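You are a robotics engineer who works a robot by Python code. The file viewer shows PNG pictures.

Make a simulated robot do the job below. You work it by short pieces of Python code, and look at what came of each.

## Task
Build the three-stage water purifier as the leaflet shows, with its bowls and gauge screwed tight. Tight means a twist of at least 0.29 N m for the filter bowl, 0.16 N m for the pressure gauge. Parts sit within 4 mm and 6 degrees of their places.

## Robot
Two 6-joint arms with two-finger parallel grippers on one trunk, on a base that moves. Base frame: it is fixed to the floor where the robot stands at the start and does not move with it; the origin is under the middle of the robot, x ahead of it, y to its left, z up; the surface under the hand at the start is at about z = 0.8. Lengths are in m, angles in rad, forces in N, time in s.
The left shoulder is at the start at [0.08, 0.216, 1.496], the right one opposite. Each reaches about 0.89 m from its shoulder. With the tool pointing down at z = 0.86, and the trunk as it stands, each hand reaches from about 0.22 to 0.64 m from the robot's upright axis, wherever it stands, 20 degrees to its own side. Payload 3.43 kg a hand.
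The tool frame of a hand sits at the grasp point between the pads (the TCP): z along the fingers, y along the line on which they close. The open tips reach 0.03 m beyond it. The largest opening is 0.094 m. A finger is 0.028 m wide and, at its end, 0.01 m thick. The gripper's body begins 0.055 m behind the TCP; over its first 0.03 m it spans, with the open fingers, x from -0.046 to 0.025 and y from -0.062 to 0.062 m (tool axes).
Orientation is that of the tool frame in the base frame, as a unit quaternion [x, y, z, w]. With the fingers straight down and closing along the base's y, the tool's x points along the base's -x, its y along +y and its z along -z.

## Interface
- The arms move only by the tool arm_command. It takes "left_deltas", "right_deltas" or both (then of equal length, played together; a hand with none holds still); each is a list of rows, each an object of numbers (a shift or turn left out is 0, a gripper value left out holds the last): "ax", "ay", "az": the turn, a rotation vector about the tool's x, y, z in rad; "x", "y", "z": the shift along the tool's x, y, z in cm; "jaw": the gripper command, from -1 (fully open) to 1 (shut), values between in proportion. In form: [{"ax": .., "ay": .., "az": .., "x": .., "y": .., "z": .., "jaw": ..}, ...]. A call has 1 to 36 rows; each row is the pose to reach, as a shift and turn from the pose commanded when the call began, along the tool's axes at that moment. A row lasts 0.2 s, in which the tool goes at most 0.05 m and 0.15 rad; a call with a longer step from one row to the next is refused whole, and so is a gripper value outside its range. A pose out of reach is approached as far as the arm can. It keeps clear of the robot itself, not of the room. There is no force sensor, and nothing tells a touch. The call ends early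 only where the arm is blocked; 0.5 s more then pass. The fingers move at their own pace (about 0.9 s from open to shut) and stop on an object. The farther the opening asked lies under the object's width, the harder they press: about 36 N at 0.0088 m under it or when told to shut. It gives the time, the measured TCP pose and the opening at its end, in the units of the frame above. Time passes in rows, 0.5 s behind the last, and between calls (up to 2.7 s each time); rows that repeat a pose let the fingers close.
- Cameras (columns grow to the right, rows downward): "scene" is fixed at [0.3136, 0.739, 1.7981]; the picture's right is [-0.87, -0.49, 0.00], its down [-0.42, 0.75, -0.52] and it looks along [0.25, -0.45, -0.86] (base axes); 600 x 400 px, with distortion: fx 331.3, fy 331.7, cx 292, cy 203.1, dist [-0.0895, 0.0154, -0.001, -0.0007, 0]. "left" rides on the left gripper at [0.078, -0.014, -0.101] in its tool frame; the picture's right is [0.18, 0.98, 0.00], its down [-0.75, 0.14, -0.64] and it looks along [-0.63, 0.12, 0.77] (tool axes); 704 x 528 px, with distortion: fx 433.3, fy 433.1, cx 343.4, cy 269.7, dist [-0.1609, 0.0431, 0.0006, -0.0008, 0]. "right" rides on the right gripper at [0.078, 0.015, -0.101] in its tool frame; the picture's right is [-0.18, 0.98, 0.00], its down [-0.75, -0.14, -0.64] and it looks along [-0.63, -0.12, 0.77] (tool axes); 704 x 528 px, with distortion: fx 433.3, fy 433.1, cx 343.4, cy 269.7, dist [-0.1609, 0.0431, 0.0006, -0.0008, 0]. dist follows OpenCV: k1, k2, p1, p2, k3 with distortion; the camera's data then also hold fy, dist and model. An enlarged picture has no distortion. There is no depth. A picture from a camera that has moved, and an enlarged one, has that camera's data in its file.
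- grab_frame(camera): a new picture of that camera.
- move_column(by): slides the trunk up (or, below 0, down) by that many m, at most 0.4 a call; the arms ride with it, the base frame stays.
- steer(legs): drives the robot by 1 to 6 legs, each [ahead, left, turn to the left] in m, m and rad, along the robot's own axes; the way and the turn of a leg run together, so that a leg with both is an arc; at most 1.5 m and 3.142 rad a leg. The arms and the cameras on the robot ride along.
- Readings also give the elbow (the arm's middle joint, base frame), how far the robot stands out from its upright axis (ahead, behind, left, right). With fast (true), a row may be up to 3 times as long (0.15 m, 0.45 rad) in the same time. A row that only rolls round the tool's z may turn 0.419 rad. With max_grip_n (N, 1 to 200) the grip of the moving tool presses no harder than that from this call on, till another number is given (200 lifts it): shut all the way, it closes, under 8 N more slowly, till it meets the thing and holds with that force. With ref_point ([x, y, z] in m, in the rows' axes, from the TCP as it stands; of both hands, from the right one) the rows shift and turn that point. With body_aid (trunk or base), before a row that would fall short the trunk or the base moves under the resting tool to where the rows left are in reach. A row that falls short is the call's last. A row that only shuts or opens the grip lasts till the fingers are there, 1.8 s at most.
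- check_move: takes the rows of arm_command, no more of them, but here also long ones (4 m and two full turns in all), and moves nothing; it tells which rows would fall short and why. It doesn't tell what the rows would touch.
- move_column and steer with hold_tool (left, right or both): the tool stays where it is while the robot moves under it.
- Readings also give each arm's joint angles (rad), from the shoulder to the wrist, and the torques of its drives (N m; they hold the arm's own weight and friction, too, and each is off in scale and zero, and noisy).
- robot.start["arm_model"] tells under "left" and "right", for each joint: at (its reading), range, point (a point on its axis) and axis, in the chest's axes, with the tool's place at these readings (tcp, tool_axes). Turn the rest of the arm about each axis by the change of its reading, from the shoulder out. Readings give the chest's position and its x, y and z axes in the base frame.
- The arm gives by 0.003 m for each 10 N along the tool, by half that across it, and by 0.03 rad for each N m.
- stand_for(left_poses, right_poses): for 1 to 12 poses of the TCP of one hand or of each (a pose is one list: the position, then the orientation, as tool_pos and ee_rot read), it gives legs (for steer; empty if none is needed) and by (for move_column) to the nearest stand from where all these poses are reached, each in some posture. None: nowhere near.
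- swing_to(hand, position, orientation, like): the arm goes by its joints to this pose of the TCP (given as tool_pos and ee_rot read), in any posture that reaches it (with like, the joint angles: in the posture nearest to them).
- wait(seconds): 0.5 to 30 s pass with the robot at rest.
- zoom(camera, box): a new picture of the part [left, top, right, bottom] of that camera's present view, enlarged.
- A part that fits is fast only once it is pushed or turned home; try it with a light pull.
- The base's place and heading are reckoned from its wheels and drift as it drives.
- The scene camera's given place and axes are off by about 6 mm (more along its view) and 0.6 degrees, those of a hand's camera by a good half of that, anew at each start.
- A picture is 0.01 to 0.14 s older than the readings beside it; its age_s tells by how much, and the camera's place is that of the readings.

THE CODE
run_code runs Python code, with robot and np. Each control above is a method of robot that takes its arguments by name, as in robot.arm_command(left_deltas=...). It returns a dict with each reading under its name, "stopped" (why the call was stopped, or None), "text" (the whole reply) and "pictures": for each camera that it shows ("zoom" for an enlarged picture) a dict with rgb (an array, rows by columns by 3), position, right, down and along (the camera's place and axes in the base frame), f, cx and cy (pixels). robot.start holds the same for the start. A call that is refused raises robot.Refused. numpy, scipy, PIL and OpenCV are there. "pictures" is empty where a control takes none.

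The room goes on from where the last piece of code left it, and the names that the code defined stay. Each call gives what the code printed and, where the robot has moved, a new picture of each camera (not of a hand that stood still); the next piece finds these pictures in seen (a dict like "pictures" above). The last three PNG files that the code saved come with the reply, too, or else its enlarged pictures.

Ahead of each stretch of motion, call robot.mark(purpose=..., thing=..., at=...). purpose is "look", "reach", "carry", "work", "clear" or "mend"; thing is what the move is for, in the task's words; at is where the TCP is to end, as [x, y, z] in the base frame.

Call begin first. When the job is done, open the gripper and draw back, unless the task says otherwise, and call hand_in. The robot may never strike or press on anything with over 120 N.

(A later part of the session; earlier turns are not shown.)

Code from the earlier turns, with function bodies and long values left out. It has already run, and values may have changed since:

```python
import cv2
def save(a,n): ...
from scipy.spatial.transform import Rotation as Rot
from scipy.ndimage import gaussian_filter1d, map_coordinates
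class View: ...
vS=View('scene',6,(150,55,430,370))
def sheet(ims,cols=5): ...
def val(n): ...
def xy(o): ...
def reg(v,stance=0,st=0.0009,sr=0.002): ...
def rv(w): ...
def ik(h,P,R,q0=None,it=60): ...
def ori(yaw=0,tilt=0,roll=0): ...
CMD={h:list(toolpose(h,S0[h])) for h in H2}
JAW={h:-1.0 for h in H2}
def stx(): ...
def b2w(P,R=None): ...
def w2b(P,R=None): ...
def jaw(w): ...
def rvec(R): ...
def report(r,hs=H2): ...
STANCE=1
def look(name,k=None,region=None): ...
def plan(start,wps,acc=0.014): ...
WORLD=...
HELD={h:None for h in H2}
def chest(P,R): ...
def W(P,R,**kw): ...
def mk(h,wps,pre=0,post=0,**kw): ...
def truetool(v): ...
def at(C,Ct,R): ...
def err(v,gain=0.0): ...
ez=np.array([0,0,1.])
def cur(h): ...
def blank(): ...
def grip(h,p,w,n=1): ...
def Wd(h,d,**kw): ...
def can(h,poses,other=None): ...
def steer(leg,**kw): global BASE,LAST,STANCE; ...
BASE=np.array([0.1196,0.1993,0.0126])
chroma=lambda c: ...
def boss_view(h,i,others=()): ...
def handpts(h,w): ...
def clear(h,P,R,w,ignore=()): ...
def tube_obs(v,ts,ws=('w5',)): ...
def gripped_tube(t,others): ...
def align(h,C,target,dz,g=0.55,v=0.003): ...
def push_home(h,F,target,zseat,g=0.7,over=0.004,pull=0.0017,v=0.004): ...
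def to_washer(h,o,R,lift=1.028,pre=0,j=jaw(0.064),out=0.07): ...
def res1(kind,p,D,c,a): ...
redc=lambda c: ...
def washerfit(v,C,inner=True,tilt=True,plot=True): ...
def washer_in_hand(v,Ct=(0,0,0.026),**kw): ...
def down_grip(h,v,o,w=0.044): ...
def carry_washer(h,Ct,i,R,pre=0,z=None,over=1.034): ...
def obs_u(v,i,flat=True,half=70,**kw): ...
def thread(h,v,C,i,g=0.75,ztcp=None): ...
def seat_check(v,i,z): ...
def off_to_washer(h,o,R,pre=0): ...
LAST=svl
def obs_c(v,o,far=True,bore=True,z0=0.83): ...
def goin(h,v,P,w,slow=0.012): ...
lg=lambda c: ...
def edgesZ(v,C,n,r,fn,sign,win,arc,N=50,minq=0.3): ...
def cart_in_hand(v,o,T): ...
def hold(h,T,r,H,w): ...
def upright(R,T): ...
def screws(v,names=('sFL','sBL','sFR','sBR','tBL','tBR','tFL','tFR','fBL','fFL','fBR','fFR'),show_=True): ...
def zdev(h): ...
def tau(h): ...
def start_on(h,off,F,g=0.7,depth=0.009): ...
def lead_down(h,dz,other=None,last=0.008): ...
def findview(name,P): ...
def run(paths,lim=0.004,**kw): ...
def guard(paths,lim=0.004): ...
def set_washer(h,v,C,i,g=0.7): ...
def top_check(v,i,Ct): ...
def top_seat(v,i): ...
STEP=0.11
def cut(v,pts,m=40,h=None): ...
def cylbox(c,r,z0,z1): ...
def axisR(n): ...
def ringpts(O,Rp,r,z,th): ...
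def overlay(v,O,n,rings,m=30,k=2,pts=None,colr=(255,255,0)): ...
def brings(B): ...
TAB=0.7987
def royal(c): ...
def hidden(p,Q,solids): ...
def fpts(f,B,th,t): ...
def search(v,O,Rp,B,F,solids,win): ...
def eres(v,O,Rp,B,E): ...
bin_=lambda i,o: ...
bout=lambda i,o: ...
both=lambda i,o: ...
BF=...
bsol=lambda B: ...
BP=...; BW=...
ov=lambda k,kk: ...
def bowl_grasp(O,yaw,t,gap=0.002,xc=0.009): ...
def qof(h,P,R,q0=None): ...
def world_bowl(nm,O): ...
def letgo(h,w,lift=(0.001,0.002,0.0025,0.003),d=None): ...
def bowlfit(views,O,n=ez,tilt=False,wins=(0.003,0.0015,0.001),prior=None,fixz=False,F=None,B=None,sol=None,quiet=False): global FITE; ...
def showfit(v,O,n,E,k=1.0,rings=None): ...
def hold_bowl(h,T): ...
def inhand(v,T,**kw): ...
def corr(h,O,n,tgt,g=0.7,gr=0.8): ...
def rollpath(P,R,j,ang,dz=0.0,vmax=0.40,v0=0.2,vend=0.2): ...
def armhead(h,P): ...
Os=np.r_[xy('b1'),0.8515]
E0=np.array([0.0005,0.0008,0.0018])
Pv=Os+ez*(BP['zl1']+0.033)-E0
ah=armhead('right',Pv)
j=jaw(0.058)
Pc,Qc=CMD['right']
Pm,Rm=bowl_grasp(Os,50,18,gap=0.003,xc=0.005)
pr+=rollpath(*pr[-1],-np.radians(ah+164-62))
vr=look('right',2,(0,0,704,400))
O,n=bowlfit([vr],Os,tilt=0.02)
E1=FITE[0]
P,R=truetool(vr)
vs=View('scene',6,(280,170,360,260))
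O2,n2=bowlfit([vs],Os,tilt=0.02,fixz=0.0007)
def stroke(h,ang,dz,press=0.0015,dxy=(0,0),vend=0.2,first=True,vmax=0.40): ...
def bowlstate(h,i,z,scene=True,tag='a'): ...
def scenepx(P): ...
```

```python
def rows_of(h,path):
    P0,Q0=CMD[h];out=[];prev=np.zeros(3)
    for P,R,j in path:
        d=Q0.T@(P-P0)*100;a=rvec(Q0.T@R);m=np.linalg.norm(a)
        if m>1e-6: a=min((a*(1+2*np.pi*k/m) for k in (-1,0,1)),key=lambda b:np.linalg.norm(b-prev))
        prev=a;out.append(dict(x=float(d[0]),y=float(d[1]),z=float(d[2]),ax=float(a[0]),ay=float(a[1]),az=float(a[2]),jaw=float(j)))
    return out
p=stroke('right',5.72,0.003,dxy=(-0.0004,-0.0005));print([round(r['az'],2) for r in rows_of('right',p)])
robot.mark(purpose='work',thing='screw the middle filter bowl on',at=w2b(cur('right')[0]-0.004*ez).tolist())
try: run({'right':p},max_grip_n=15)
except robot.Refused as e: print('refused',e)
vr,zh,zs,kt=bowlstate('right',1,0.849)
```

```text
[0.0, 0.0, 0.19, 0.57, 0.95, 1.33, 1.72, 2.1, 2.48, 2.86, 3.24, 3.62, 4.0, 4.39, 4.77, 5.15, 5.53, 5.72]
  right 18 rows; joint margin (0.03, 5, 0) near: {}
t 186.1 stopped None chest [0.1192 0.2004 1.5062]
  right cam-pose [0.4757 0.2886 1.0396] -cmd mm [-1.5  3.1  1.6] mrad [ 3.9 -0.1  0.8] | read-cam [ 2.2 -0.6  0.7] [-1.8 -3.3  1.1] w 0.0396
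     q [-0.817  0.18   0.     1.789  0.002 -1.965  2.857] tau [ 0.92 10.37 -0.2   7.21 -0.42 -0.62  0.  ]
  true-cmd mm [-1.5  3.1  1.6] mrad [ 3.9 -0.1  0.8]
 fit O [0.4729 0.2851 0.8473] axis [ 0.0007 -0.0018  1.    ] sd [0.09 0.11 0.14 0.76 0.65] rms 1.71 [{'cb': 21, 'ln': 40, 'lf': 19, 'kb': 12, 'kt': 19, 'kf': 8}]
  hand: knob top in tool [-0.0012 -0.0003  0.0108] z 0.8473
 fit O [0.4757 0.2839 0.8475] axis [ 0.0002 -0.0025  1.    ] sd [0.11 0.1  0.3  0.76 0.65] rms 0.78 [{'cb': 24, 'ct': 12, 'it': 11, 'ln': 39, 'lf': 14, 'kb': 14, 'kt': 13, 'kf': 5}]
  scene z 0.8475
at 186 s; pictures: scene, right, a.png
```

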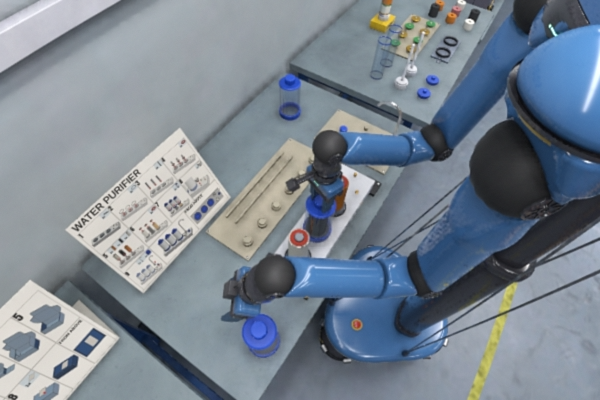

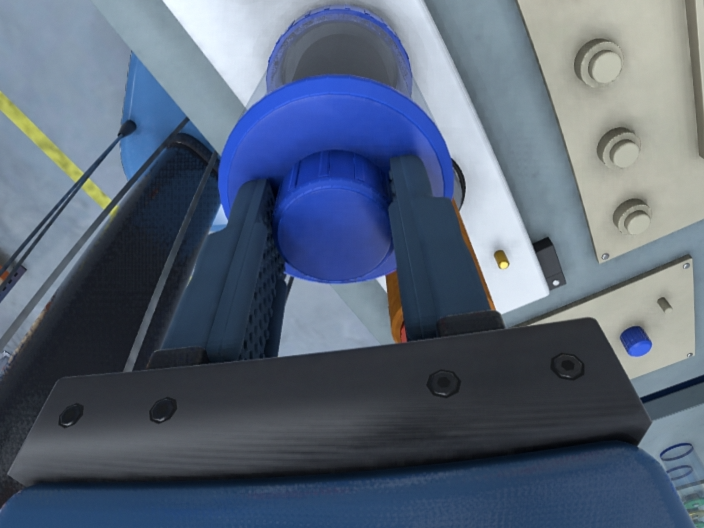

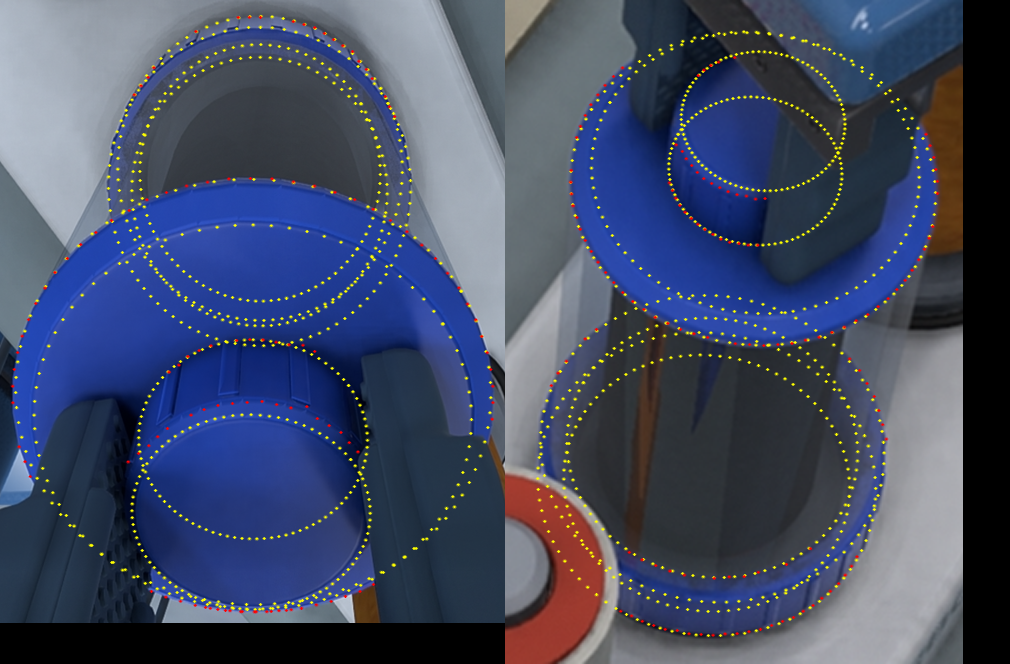

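```python
def restroke(h,back,ang,dz,lift=0.0012,dxy=(0,0),vend=0.2,w=0.054,vmax=0.415):
    P,R=CMD[h];j=jaw(w);HELD[h]=dict(w=0.04,pts=np.zeros((2,3)));p=[(P,R,j)]
    p+=rollpath(P,R,j,-back,-lift,vmax=0.415,v0=0.25,vend=0.25);P1,R1,_=p[-1]
    p+=[(P1,R1,1.0)]
    return p+rollpath(P1,R1,1.0,ang,dz,vend=vend,vmax=vmax,v0=0.25)
p=restroke('right',5.72,5.72,0.0036);print(len(p))
robot.mark(purpose='work',thing='screw the middle filter bowl on',at=w2b(cur('right')[0]-0.003*ez).tolist())
run({'right':p})
vr,zh,zs,kt=bowlstate('right',1,0.8438)
```

```text
32
  right 32 rows; joint margin (0.039, 5, 16) near: {}
t 194.9 stopped None chest [0.119  0.2009 1.5067]
  right cam-pose [0.4757 0.2874 1.0379] -cmd mm [-1.5  1.9  2.3] mrad [ 1.3  0.3 -1.8] | read-cam [1.8 0.7 0.8] [-1.3 -0.3  0.9] w 0.0392
     q [-0.819  0.176  0.     1.784  0.002 -1.958  2.861] tau [ 0.72 13.67 -0.52  9.17 -0.28 -0.28 -0.04]
  true-cmd mm [-1.5  1.9  2.3] mrad [ 1.3  0.3 -1.8]
 fit O [0.4777 0.2849 0.8455] axis [-0.028  -0.0053  0.9996] sd [0.12 0.3  0.13 1.82 0.95] rms 2.04 [{'it': 9, 'ln': 40, 'lf': 19, 'kb': 10, 'kt': 18, 'kf': 10}]
  hand: knob top in tool [-0.0011 -0.0008  0.0109] z 0.8455
 fit O [0.4757 0.2839 0.8443] axis [-0.     -0.0011  1.    ] sd [0.1  0.12 0.31 0.71 0.62] rms 0.72 [{'cb': 26, 'ct': 12, 'it': 5, 'ln': 39, 'lf': 14, 'kb': 14, 'kt': 13, 'kf': 6}]
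  scene z 0.8443
at 195 s; pictures: scene, a.png
```

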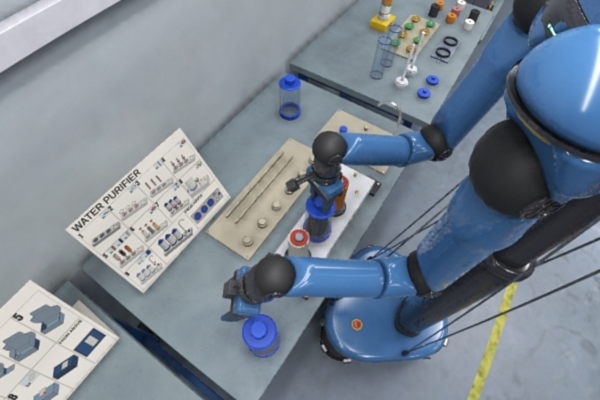

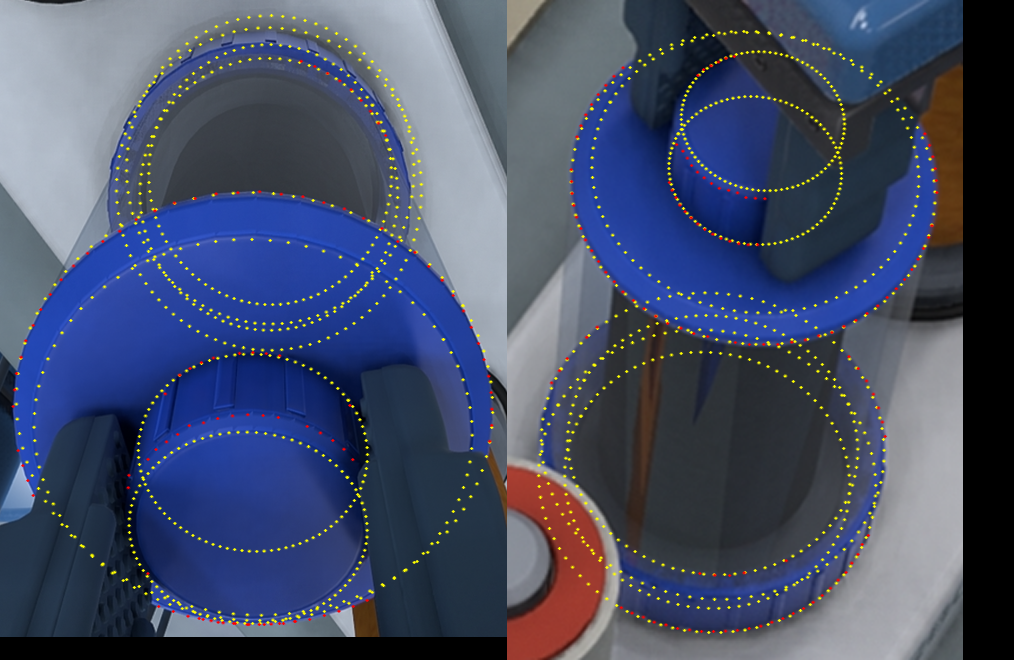

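```python
BFtop=[f for f in BF if f['n_'] in ('ln','lf','kb','kt')]
def ribs(v,O,zr=(0.163,0.176)):
    """unrolled picture of the knob's near side, by angle in the tool frame"""
    P,R=truetool(v);a0=np.arctan2(R[1,0],R[0,0]);th=a0+np.radians(np.arange(-60,60,0.2));zs=np.linspace(*zr,40)
    X=O+np.stack([np.c_[0.0203*np.cos(th),0.0203*np.sin(th),np.full(len(th),z)] for z in zs]);c=v.samp(v.proj(X));g=c[...,2];g=g-gaussian_filter1d(g,25,axis=1)
    return np.repeat(np.clip(128+g*8,0,255)[...,None],3,-1)
RIBS=[ribs(vr,np.r_[0.4729,0.2846,0.8455])]
def bowlstate(h,i,z,scene=True,tag='a'):
    v=look(h,2,(100,0,600,330));err(v);Os=np.r_[xy('b%d'%i),z]
    O,n=bowlfit([v],Os,wins=(0.004,0.002,0.001),F=BFtop,quiet=True);E1=FITE[0];P,R=truetool(v);kt=R.T@(O+n*BP['zk']-P);print('  hand: knob top in tool',kt,'O',O);ims_=[showfit(v,O,n,E1,k=0.8)];zs=None
    RIBS.append(ribs(v,O))
    if scene:
        u=scenepx(Os+0.09*ez);vs=View('scene',6,(int(u[0]-40),int(u[1]-45),int(u[0]+40),int(u[1]+45)));reg(vs,STANCE)
        O2,n2=bowlfit([vs],Os,tilt=0.003,wins=(0.004,0.002,0.001),prior=lambda o,a:(o[:2]-xy('b%d'%i))/0.0001,quiet=True);print('  scene z %.4f'%O2[2],n2);ims_.append(cv2.resize(cut(vs,cylbox(Os,0.047,0.836,0.88),15)[0],None,fx=2.5,fy=2.5,interpolation=cv2.INTER_CUBIC));zs=O2[2]
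    ims_.append(np.vstack(RIBS[-6:]))
    save(sheet(ims_,3),tag+'.png');return v,O[2],zs,kt
p=restroke('right',5.72,5.72,0.003,lift=0.0015,vend=0.13);print(len(p))
robot.mark(purpose='work',thing='screw the middle filter bowl tight',at=w2b(cur('right')[0]-0.002*ez).tolist())
run({'right':p})
vr,zh,zs,kt=bowlstate('right',1,0.8415)
```

```text
33
  right 33 rows; joint margin (0.045, 5, 14) near: {}
t 204.1 stopped None chest [0.1181 0.1987 1.5058]
  right cam-pose [0.4768 0.2876 1.0364] -cmd mm [-0.4  2.   2.3] mrad [ 2.8 -1.7 11.5] | read-cam [ 1.2 -1.4 -1.3] [ 1.  -0.6 -0.7] w 0.0397
     q [-0.817  0.176  0.     1.778  0.    -1.951  2.847] tau [ 0.2  14.54 -0.39  7.78 -0.06  0.04  0.23]
  true-cmd mm [-0.4  2.   2.3] mrad [ 2.8 -1.7 11.5]
  hand: knob top in tool [ 0.0001 -0.0003  0.0111] O [0.4747 0.2849 0.8438]
  scene z 0.8436 [ 0.0005 -0.0006  1.    ]
at 204 s; pictures: scene, a.png
```

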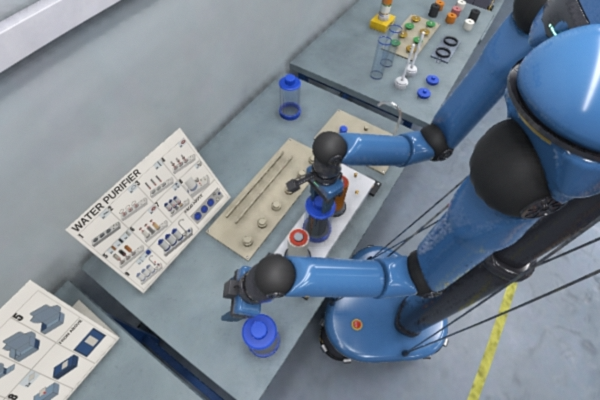

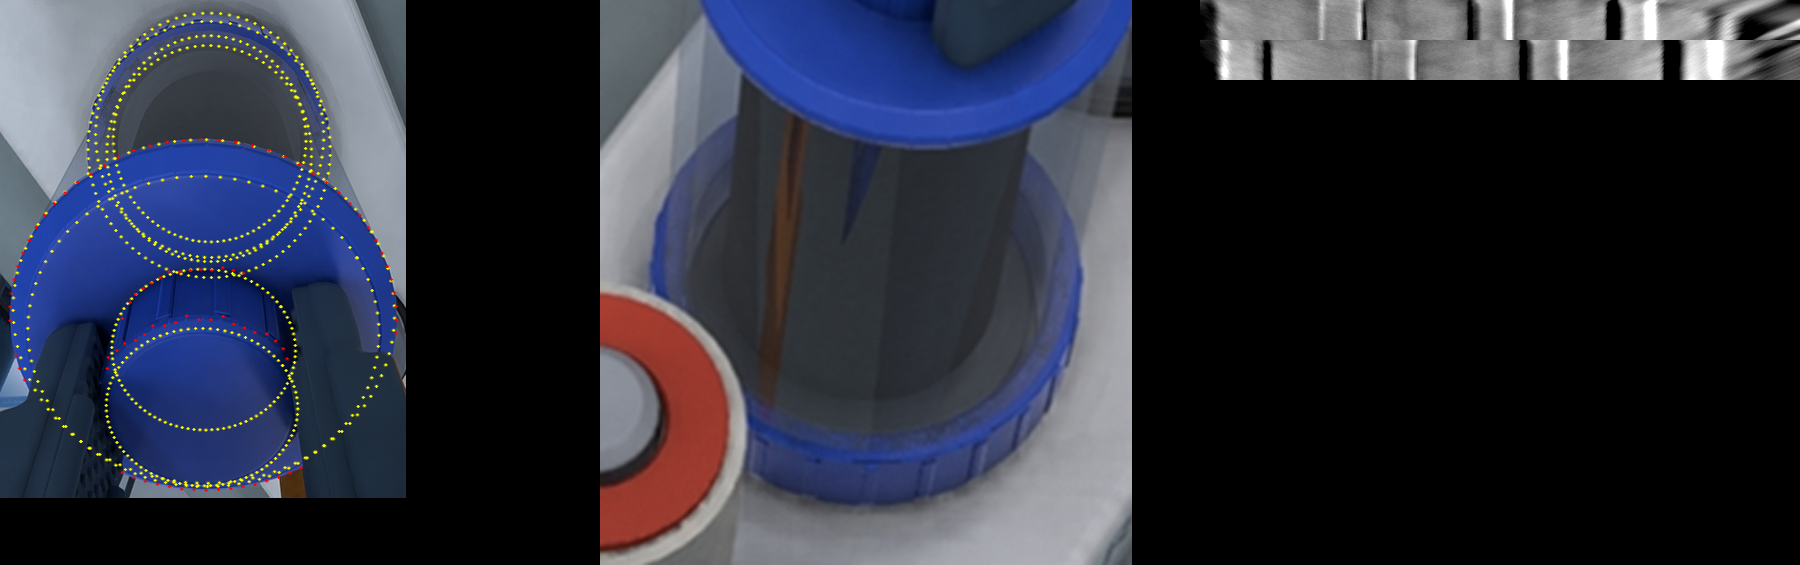

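```python
def q7cmd(h): return ik(h,*chest(*CMD[h]),q0=np.array(LAST[h+'_joint angles']))[0][6]
def twist(h):
    Rm=Rot.from_quat(LAST[h+'_ee_rot']).as_matrix();lag=rvec(Rm.T@CMD[h][1])[2];q=LAST[h+'_joint angles'][6]
    print('  lag read %.1f mrad, q7 %.4f cmd %.4f, tau7 %.2f'%(lag*1e3,q,q7cmd(h),tau(h)[6]))
twist('right')
P,R=CMD['right']
robot.mark(purpose='work',thing='last twist of the middle filter bowl',at=w2b(cur('right')[0]).tolist())
run({'right':[(P,R,1.0)]+[(P,R@rv([0,0,a]),1.0) for a in (0.03,0.07,0.11)]},max_grip_n=22)
twist('right')
vr,zh,zs,kt=bowlstate('right',1,0.8435)
```

```text
lag read 10.7 mrad, q7 2.8470 cmd 2.8576, tau7 0.23
  right 4 rows; joint margin (0.034, 6, 3) near: {}
t 205.2 stopped None chest [0.1182 0.1988 1.5058]
  right cam-pose [0.4774 0.2871 1.0356] -cmd mm [0.2 1.6 1.5] mrad [ 4.1 -2.  14.8] | read-cam [ 0.8 -0.4 -0.5] [1.3 0.4 1. ] w 0.0397
     q [-0.817  0.178  0.     1.777  0.    -1.951  2.955] tau [ 0.35 13.15 -0.27  8.19 -0.08  0.16  0.32]
  lag read 15.8 mrad, q7 2.9550 cmd 2.9676, tau7 0.32
  true-cmd mm [0.2 1.6 1.5] mrad [ 4.1 -2.  14.8]
  hand: knob top in tool [-0.0004 -0.0002  0.011 ] O [0.4751 0.2841 0.843 ]
  scene z 0.8435 [ 0.0008 -0.0009  1.    ]
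at 205 s; pictures: scene, right, a.png
```

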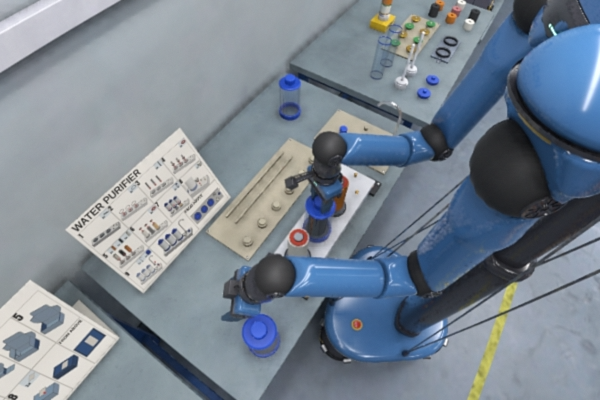

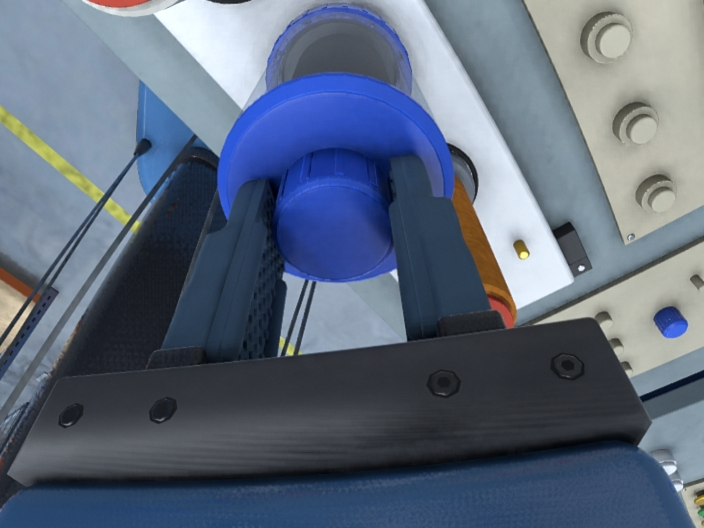

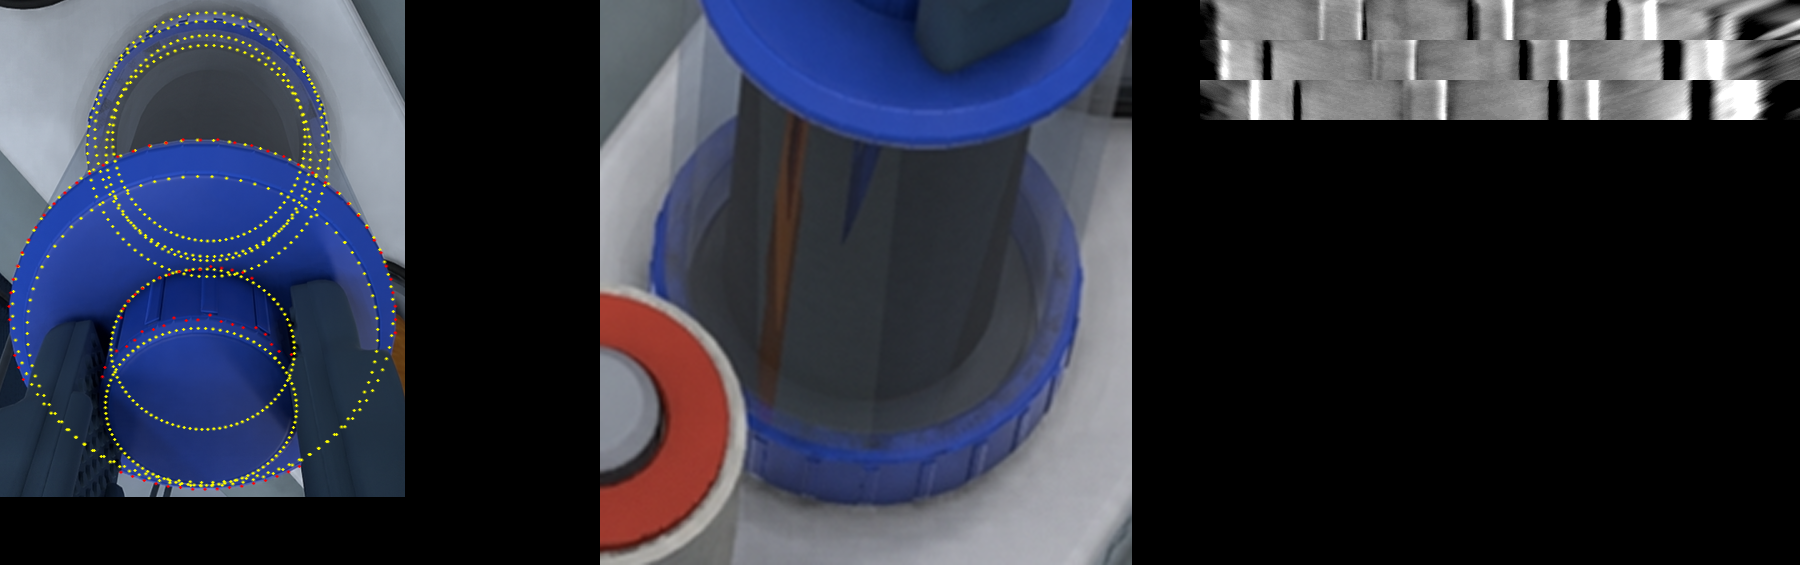

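```python
print('O-ring top',val('r.z')+val('o.r'),'housing',val('h.z'))
ZSEAT=0.8435;world_bowl('1',np.r_[xy('b1'),ZSEAT]);HELD['right']=None
PgR,RR=bowl_grasp(np.r_[BW['R'],TAB],-14,35);Ph=PgR-0.035*RR[:,2]
P,R=CMD['right'];j=jaw(0.064)
pr=[(P,R,j)]+rollpath(P,R,j,-1.3,-0.014,v0=0.25,vend=0.3)
Pw,Rw=b2w(*pr[-1][:2]);print(Pw,np.degrees(np.arctan2(-Rw[1,0],-Rw[0,0])))
u=np.array([np.cos(np.radians(-48)),np.sin(np.radians(-48)),0])
pr+=plan(pr[-1],[W(Pw+0.07*u+0.006*ez,ori(-45,7),blend=0.03),W(Ph-0.04*RR[:,2]*[1,1,0]+0.015*ez,RR,blend=0.03),W(Ph,RR,v=0.015)])
robot.mark(purpose='reach',thing='filter bowl for the orange cartridge',at=w2b(PgR).tolist())
run({'right':pr},lim=0.0005,max_grip_n=200)
vr=look('right');err(vr)
O,n=bowlfit([vr],np.r_[BW['R'],TAB])
vs=View('scene',6,(280,170,360,260));reg(vs,STANCE);Eh=FITE[0]
O2,n2=bowlfit([vs],np.r_[xy('b1'),ZSEAT],tilt=0.01,prior=lambda o,a:(o[:2]-xy('b1'))/0.0002)
save(sheet([showfit(vr,O,n,Eh),cv2.resize(vs.im,None,fx=1.3,fy=1.3)],2),'a.png')
```

```text
O-ring top 0.8427864027367612 housing 0.8388965127722496
[0.4753 0.2826 1.0481] -48.172835489259015
  right 23 rows; joint margin (0.004, 5, 6) near: {'finger-bowl1': (np.float64(0.8), 0), 'finger-knob1': (np.float64(9.7), 5)}
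Traceback (most recent call last):
  File "code118", line 11, in <module>
    run({'right':pr},lim=0.0005,max_grip_n=200)
    ~~~^^^^^^^^^^^^^^^^^^^^^^^^^^^^^^^^^^^^^^^^
  File "code88", line 14, in run
    return _run2(paths,**kw)
  File "code35", line 15, in run
    r=_run(paths,**kw)
  File "code18", line 105, in run
    r=robot.arm_command(**args,**kw);LAST=r
Refused: row 2 steps farther than a row can; nothing moved
at 205 s; pictures: scene
```

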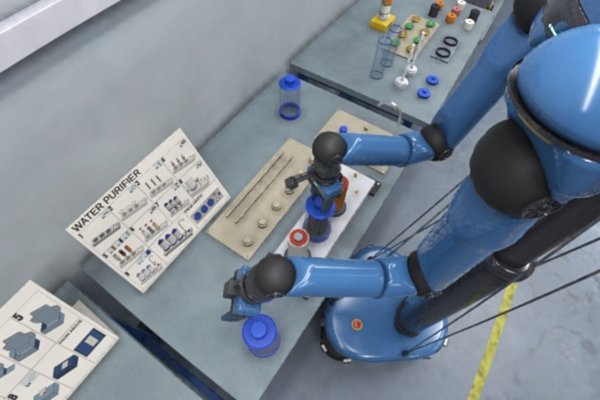

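```python
pr=[(P,R,j)]+rollpath(P,R,j,-1.3,-0.002,v0=0.25,vend=0.3)
Pw,Rw=b2w(*pr[-1][:2])
pr+=plan(pr[-1],[W(Pw+0.02*u+0.008*ez,ori(-48,2),blend=0.01),W(Pw+0.09*u+0.016*ez,ori(-44,9),blend=0.03),W(Ph-0.04*RR[:,2]*[1,1,0]+0.015*ez,RR,blend=0.03),W(Ph,RR,v=0.015)])
robot.mark(purpose='reach',thing='filter bowl for the orange cartridge',at=w2b(PgR).tolist())
run({'right':pr},lim=0.0005,max_grip_n=200)
vr=look('right');err(vr)
O,n=bowlfit([vr],np.r_[BW['R'],TAB])
vs=View('scene',6,(280,170,360,260));reg(vs,STANCE);Eh=FITE[0]
O2,n2=bowlfit([vs],np.r_[xy('b1'),ZSEAT],tilt=0.01,prior=lambda o,a:(o[:2]-xy('b1'))/0.0002)
save(sheet([showfit(vr,O,n,Eh),cv2.resize(vs.im,None,fx=1.3,fy=1.3)],2),'a.png')
```

```text
right 23 rows; joint margin (0.019, 5, 6) near: {'finger-bowl1': (np.float64(0.8), 0), 'finger-knob1': (np.float64(9.8), 4)}
t 210.7 stopped None chest [0.1184 0.1987 1.5058]
  right cam-pose [ 0.8043 -0.1602  1.0212] -cmd mm [ 1.   2.6 -0.5] mrad [-1.3  2.7 -4.1] | read-cam [-0.2 -0.2  0.4] [ 1.4  0.3 -0.4] w 0.0637
     q [ 0.246  0.424  0.     1.258 -0.009 -1.077  0.014] tau [ 0.   19.04 -0.36  9.51  0.11  0.7  -0.06]
  true-cmd mm [ 1.   2.6 -0.5] mrad [-1.3  2.7 -4.1]
 fit O [ 0.8298 -0.1734  0.7996] axis [-0.  0.  1.] sd [0.09 0.05 0.07 0.   0.  ] rms 1.17 [{'ct': 9, 'ln': 38, 'lf': 20, 'kb': 21, 'kt': 18, 'kf': 20}]
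 fit O [0.4763 0.2838 0.8431] axis [ 0.001  -0.0011  1.    ] sd [0.1  0.2  0.42 0.68 0.62] rms 0.51 [{'cb': 24, 'ct': 12, 'ln': 39, 'lf': 40, 'kb': 24, 'kt': 24}]
at 211 s; pictures: scene, right, a.png
```

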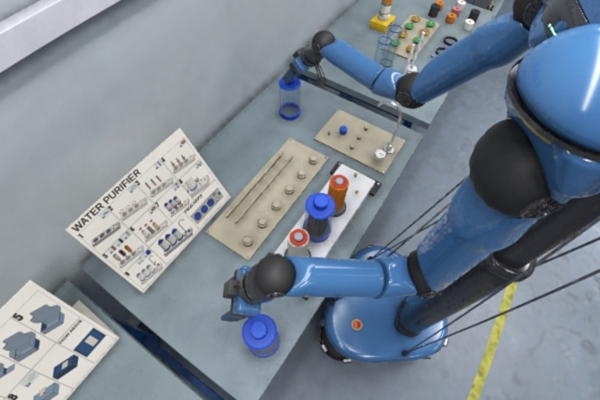

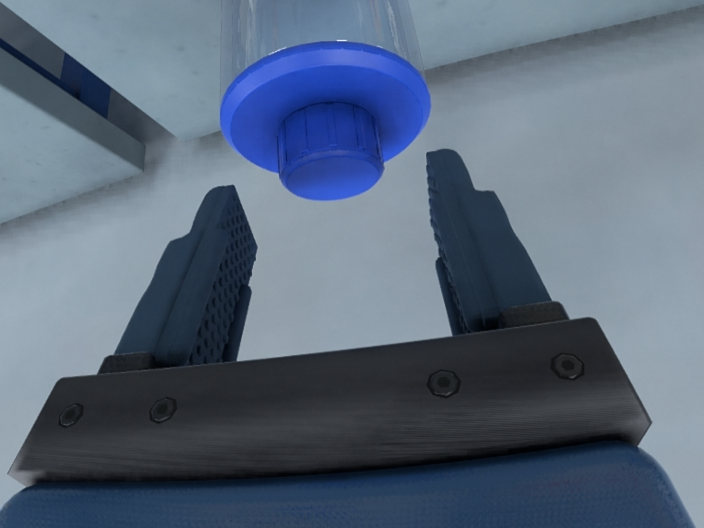

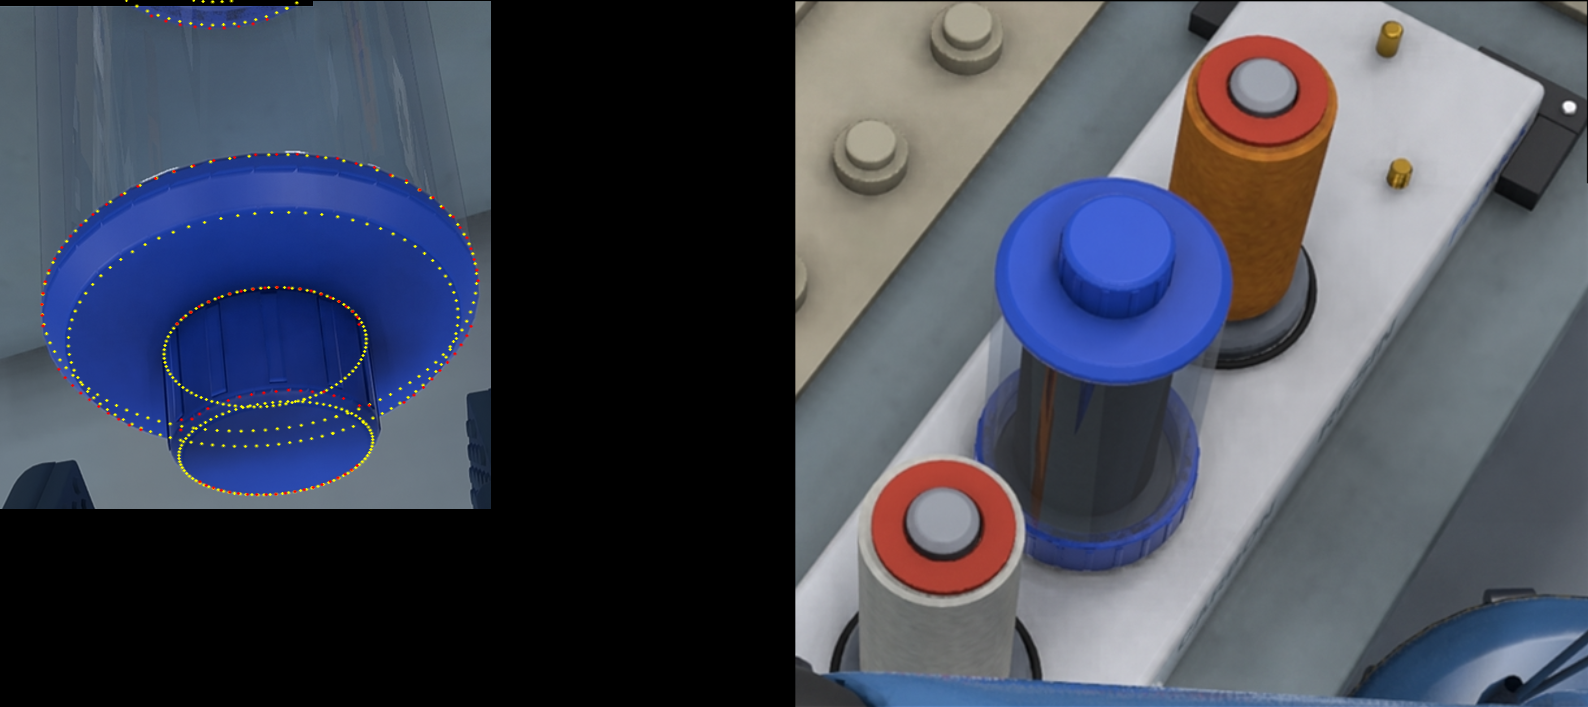

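```python
def take_bowl(h,v,O,nm,yaw,other=None):
    Pg,_=bowl_grasp(O,yaw,35);d=Pg-truetool(v)[0];print(d)
    for k in ('bowl','knob','collar'): WORLD.pop(k+nm,None)
    robot.mark(purpose='reach',thing='filter bowl knob',at=w2b(Pg).tolist())
    run({h:grip(h,mk(h,[Wd(h,d,v=0.010)]),0.030)},max_grip_n=200)
    v=look(h,2,(0,0,704,330));err(v)
    O,n=bowlfit([v],O,tilt=0.02);P,R=truetool(v);T=(R.T@(O-P),R.T@n);kt=T[0]+T[1]*BP['zk'];print('in tool',T,'knob top in tool',kt)
    hold_bowl(h,T);return v,T,kt
vr,TB,kt=take_bowl('right',vr,O,'R',-14)
assert abs(LAST['right_gripper_width']-0.039)<0.002 and np.linalg.norm(kt-[-0.0013,0,0.0156])<0.003
R1=upright(ori(27,35),TB);Pt=at(np.r_[xy('b2')+[STEP,0.001],1.006],TB[0],R1);P0,Q0=cur('right');u=(P0-Pt)*[1,1,0];u/=np.linalg.norm(u)
pr=mk('right',[W(P0+0.012*ez,Q0,v=0.008,blend=0.004),W(P0+0.06*ez,Q0,blend=0.04),W(Pt+0.10*u,upright(ori(20,35),TB),blend=0.05),W(Pt,R1,v=0.03)])
robot.mark(purpose='carry',thing='filter bowl to the orange cartridge',at=w2b(Pt).tolist())
run({'right':pr})
print(LAST['robot x, y, heading'],LAST['stands out'],BASE,stx())
blank()
```

```text
[ 0.0191 -0.0069 -0.0273]
  right 5 rows; joint margin (0.709, 3, 3) near: {}
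t 212.5 stopped None chest [0.1184 0.1989 1.5058]
  right cam-pose [ 0.8249 -0.1672  0.9936] -cmd mm [ 2.5  2.5 -0.9] mrad [-1.1  4.1  5.4] | read-cam [-1.4 -0.9  1.3] [-1.1 -0.8 -2.3] w 0.0388
     q [ 0.253  0.504  0.     1.045  0.    -0.942 -0.005] tau [ 0.   20.88 -0.61  9.27  0.07  0.7  -0.01]
  true-cmd mm [ 2.5  2.5 -0.9] mrad [-1.1  4.1  5.4]
 fit O [ 0.8301 -0.1727  0.7992] axis [ 0.0005 -0.0042  1.    ] sd [0.11 0.16 0.06 1.02 0.58] rms 1.07 [{'ct': 10, 'ln': 36, 'lf': 13, 'kb': 20, 'kt': 9, 'kf': 19}]
in tool (array([0.1039, 0.0008, 0.1645]), array([-0.5717, -0.006 , -0.8204])) knob top in tool [ 0.0001 -0.0003  0.0155]
  right 17 rows; joint margin (0.165, 5, 16) near: {'held-table': (np.float64(0.9), 0)}
t 216.3 stopped None chest [0.1184 0.1987 1.5055]
  right cam-pose [0.5696 0.1763 1.2023] -cmd mm [-1.3  1.6  1.9] mrad [-2.9  4.8 -1.6] | read-cam [ 1.1 -1.3 -0.7] [-0.9  0.6 -1. ] w 0.0391
     q [-0.468  0.089  0.     2.368 -0.012 -1.854  0.   ] tau [-0.49 11.77 -0.46  8.34  0.04  1.1  -0.01]
[0.1188, 0.1974, 0.011] [0.49, 0.41, 0.477, 0.355] [0.1196 0.1993 0.0126] [np.float64(-0.0020117008971869093), np.float64(-0.0029459710797905964), np.float64(-0.002848940544846344)]
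at 216 s; pictures: scene, right, a.png
```

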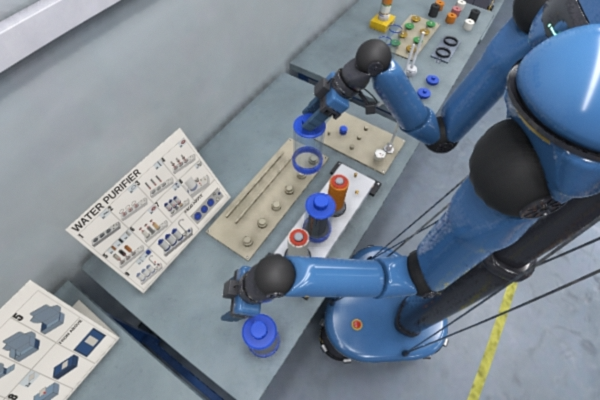

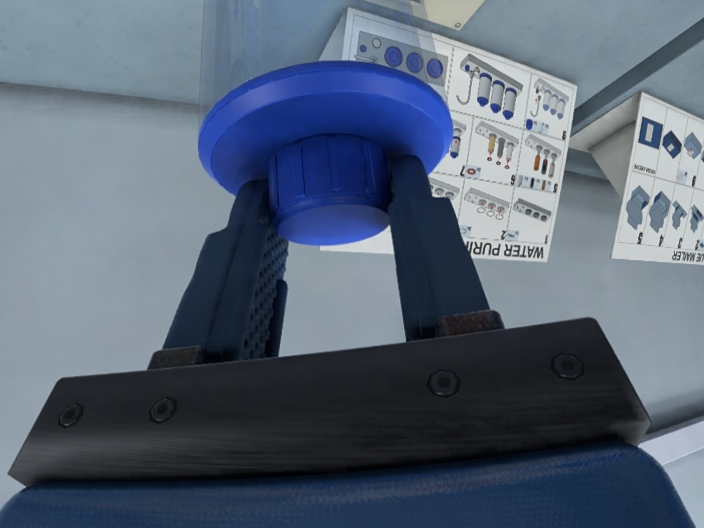

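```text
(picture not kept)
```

```python
def bowl_now(h,T,i=None,zfix=True,box=45):
    v=look(h,2,(0,0,704,330));err(v);O,n,T2=inhand(v,T,quiet=True);print('  hand O',O,'axis',n)
    u=scenepx(O+0.09*ez);vs=View('scene',6,(int(u[0]-box),int(max(u[1]-box-8,0)),int(u[0]+box),int(u[1]+box+8)));reg(vs,STANCE);K=O+n*BP['zk']
    O2,n2=bowlfit([vs],O,n,tilt=0.02,wins=(0.005,0.003,0.0015,0.001),prior=lambda o,a:(o+a*BP['zk']-K)/[0.003,0.003,0.0005])
    if i is not None: print('  off hand',(O[:2]-xy('b%d'%i))*1e3,'scene',(O2[:2]-xy('b%d'%i))*1e3)
    save(showfit(vs,O2,n2,FITE[0],k=2),'a.png');return O,n,O2,n2,T2,v,vs
O,n,O2,n2,T2,vr,vs=bowl_now('right',TB,2)
d=xy('b2')-O2[:2];hd=BASE[2]+stx()[2];leg=[float(d@[np.cos(hd),np.sin(hd)]),float(d@[-np.sin(hd),np.cos(hd)]),0.0];print(leg)
assert abs(leg[0]+STEP)<0.01 and abs(leg[1])<0.008 and O2[2]>1.003
leg[1]=0.0 if abs(leg[1])<0.004 else leg[1]
robot.mark(purpose='carry',thing='filter bowl over the orange cartridge (base steps back)',at=w2b(cur('right')[0]+np.r_[d,0]).tolist())
steer(leg);report(LAST,['left','right'])
O,n,O2,n2,T2,vr,vs=bowl_now('right',TB,2)
vl=look('left');err(vl)
OL,nL=bowlfit([vl],np.r_[BW['L'],TAB],wins=(0.006,0.003,0.0015,0.001));print(OL[:2]-BW['L'])
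save(showfit(vl,OL,nL,FITE[0]),'b.png')
```

```text
true-cmd mm [-1.3  1.6  1.9] mrad [-2.9  4.8 -1.6]
  in-hand change mm [-0.0564  0.08    0.0208] knob top in tool [ 0.0001 -0.0003  0.0155]
  hand O [0.5745 0.1764 1.0079] axis [0.0047 0.0022 1.    ]
 fit O [0.5758 0.1733 1.0065] axis [0.0046 0.0027 1.    ] sd [0.13 0.26 0.35 0.53 0.53] rms 0.52 [{'cb': 40, 'ct': 30, 'ib': 17, 'it': 19, 'ln': 40, 'lf': 21, 'kt': 5, 'kf': 12}]
  off hand [107.7909   2.0872] scene [109.1153  -0.9416]
[-0.10910090504580654, 0.0020055435664441267, 0.0]
base [0.119  0.199  0.0127] -> [0.0035 0.1994 0.0148] None [0.0101, 0.198, 0.02]
t 218.1 stopped None chest [0.0035 0.1994 1.5061]
  left cam-pose [0.4141 0.6319 1.0438] -cmd mm [-0.  -1.6 -0.5] mrad [-1.8 -2.8 -3. ] | read-cam [-0.8 -0.1  1.6] [-1.4  0.2 -0.3] w 0.0642
     q [ 0.595 -0.143  0.     2.079  0.063 -1.415 -0.112] tau [ 0.02  7.75  0.23  6.88 -0.05  0.73  0.01]
  right cam-pose [0.4545 0.1748 1.2034] -cmd mm [-0.9 -1.3  3. ] mrad [-0.7 -0.6 -1.9] | read-cam [ 0.2 -1.4 -1.3] [-0.3  0.1 -0.4] w 0.0391
     q [-0.466  0.084  0.     2.368 -0.009 -1.847  0.002] tau [-0.11 12.54 -0.66  7.76  0.08  1.13 -0.08]
  true-cmd mm [-0.9 -1.3  3. ] mrad [-0.7 -0.6 -1.9]
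  in-hand change mm [-0.0646  0.0364  0.0371] knob top in tool [ 0.0001 -0.0003  0.0155]
  hand O [0.4605 0.1756 1.009 ] axis [-0.0007  0.0003  1.    ]
 fit O [0.4615 0.1741 1.0087] axis [-0.0014 -0.0005  1.    ] sd [0.08 0.24 0.33 0.5  0.51] rms 0.59 [{'cb': 40, 'ct': 30, 'ib': 14, 'it': 19, 'ln': 40, 'lf': 17, 'kt': 7, 'kf': 15}]
  off hand [-6.225   1.3134] scene [-5.2369 -0.1253]
  true-cmd mm [-0.  -1.6 -0.5] mrad [-1.8 -2.8 -3. ]
 fit O [0.4541 0.6503 0.7983] axis [0. 0. 1.] sd [0.09 0.05 0.09 0.   0.  ] rms 0.99 [{'ct': 24, 'ib': 7, 'ln': 38, 'lf': 24, 'kb': 24, 'kt': 24, 'kf': 20}]
[-0.0011  0.0017]
at 218 s; pictures: scene, right, left, a.png, b.png
```

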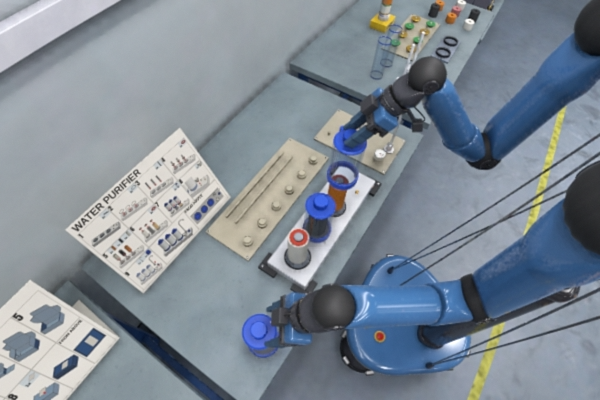

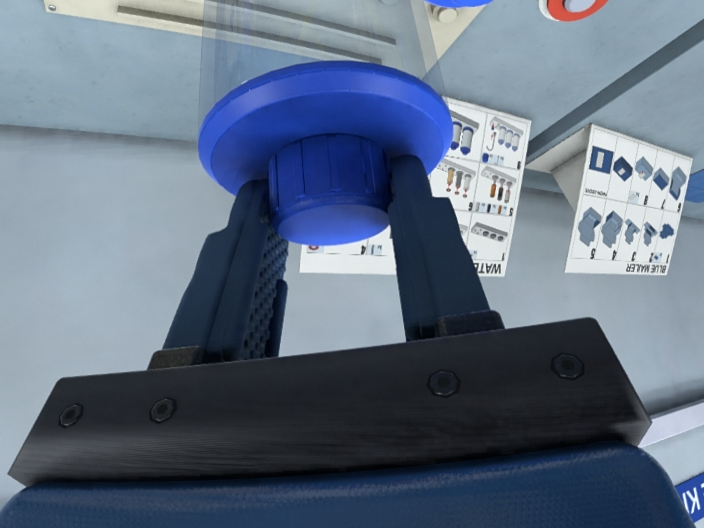

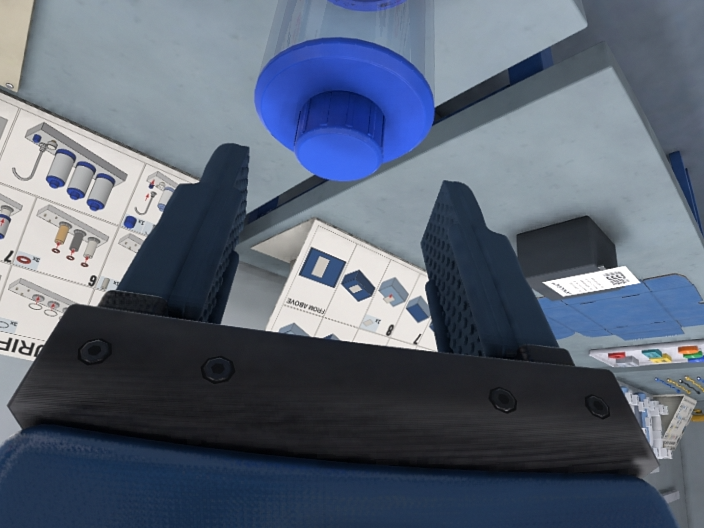

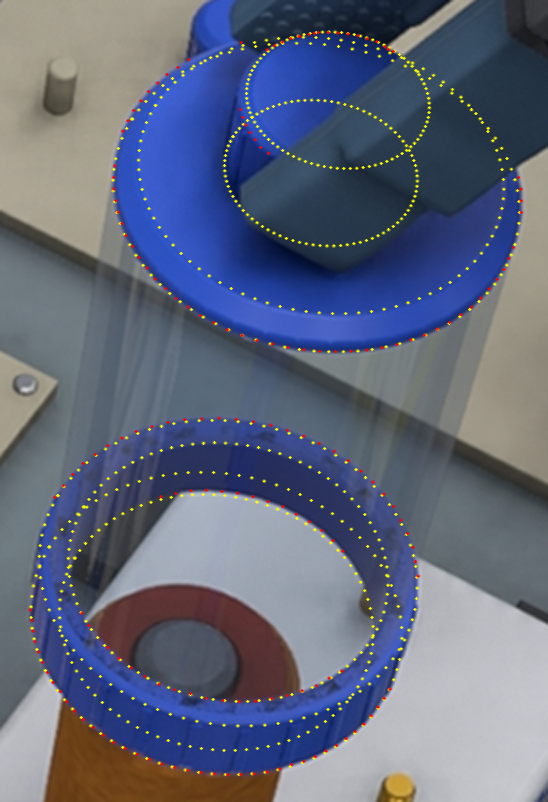

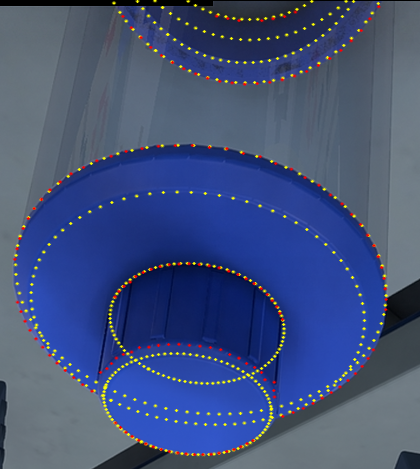

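```python
O,n,O2,n2,T2,vr,vs=bowl_now('right',TB,2)
vl=look('left');err(vl)
OL,nL=bowlfit([vl],np.r_[BW['L'],TAB],wins=(0.006,0.003,0.0015,0.001));print(OL[:2]-BW['L'])
blank()
```

```text
true-cmd mm [-0.9 -1.3  3. ] mrad [-0.7 -0.6 -1.9]
  in-hand change mm [-0.0565  0.0223  0.0339] knob top in tool [ 0.0001 -0.0003  0.0155]
  hand O [0.4605 0.1756 1.009 ] axis [-0.0008  0.0004  1.    ]
 fit O [0.4615 0.1741 1.0087] axis [-0.0014 -0.0005  1.    ] sd [0.08 0.24 0.33 0.5  0.52] rms 0.60 [{'cb': 40, 'ct': 30, 'ib': 14, 'it': 19, 'ln': 40, 'lf': 17, 'kt': 7, 'kf': 15}]
  off hand [-6.2261  1.297 ] scene [-5.2447 -0.1382]
  true-cmd mm [-0.  -1.6 -0.5] mrad [-1.8 -2.8 -3. ]
 fit O [0.4542 0.6503 0.7983] axis [0. 0. 1.] sd [0.08 0.05 0.09 0.   0.  ] rms 0.97 [{'ct': 24, 'ib': 6, 'ln': 38, 'lf': 24, 'kb': 24, 'kt': 24, 'kf': 20}]
[-0.001   0.0017]
at 218 s; pictures: a.png
```

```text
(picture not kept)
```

```python
def lower_bowl(h,i,O,n,O2,n2):
    Om=np.r_[O2[:2],(O[2]+O2[2])/2];nm=(n+n2)/2
    Pt,Rt=corr(h,Om,nm,np.r_[xy('b%d'%i),0.8585],g=0.9);P0,Q0=cur(h)
    for k in ('cart','tube','b','stub'): WORLD.pop(k+str(i),None)
    pr=mk(h,[W(np.r_[Pt[:2],P0[2]-0.014],Rt,v=0.010,blend=0.008),W(Pt+0.016*ez,Rt,v=0.028,blend=0.005),W(Pt,Rt,v=0.006)])
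    robot.mark(purpose='carry',thing='filter bowl down over its cartridge',at=w2b(Pt).tolist())
    run({h:pr})
lower_bowl('right',2,O,n,O2,n2)
print(LAST['robot x, y, heading'],LAST['chest axes'])
O,n,O2,n2,T2,vr,vs=bowl_now('right',TB,2)
```

```text
right 10 rows; joint margin (0.195, 5, 0) near: {}
t 220.5 stopped None chest [0.0065 0.1976 1.5065]
  right cam-pose [0.4618 0.1738 1.0497] -cmd mm [ 1.4 -2.5 -0.3] mrad [ 0.4  1.4 -2.4] | read-cam [ 1.  -1.5  0.5] [-0.7  2.   0.5] w 0.0391
     q [-0.459 -0.127  0.     2.059 -0.003 -1.325 -0.002] tau [ 0.07  9.48 -0.44 10.57  0.17  0.96 -0.08]
[0.0102, 0.198, 0.02] [[0.9999, 0.0148, -0.0004], [-0.0148, 0.9999, 0.0], [0.0004, 0.0, 1.0]]
  true-cmd mm [ 1.4 -2.5 -0.3] mrad [ 0.4  1.4 -2.4]
  in-hand change mm [-0.2789 -0.0823  0.1758] knob top in tool [ 0.0001 -0.0003  0.0155]
  hand O [0.4674 0.1748 0.8553] axis [ 0.0003 -0.0008  1.    ]
 fit O [0.469  0.173  0.8554] axis [ 0.0051 -0.0005  1.    ] sd [0.1  0.28 0.41 0.92 0.74] rms 0.65 [{'cb': 20, 'ct': 10, 'it': 8, 'ln': 40, 'lf': 17, 'kt': 7, 'kf': 13}]
  off hand [0.7211 0.506 ] scene [ 2.2553 -1.2935]
at 220 s; pictures: scene, right, left, a.png
```

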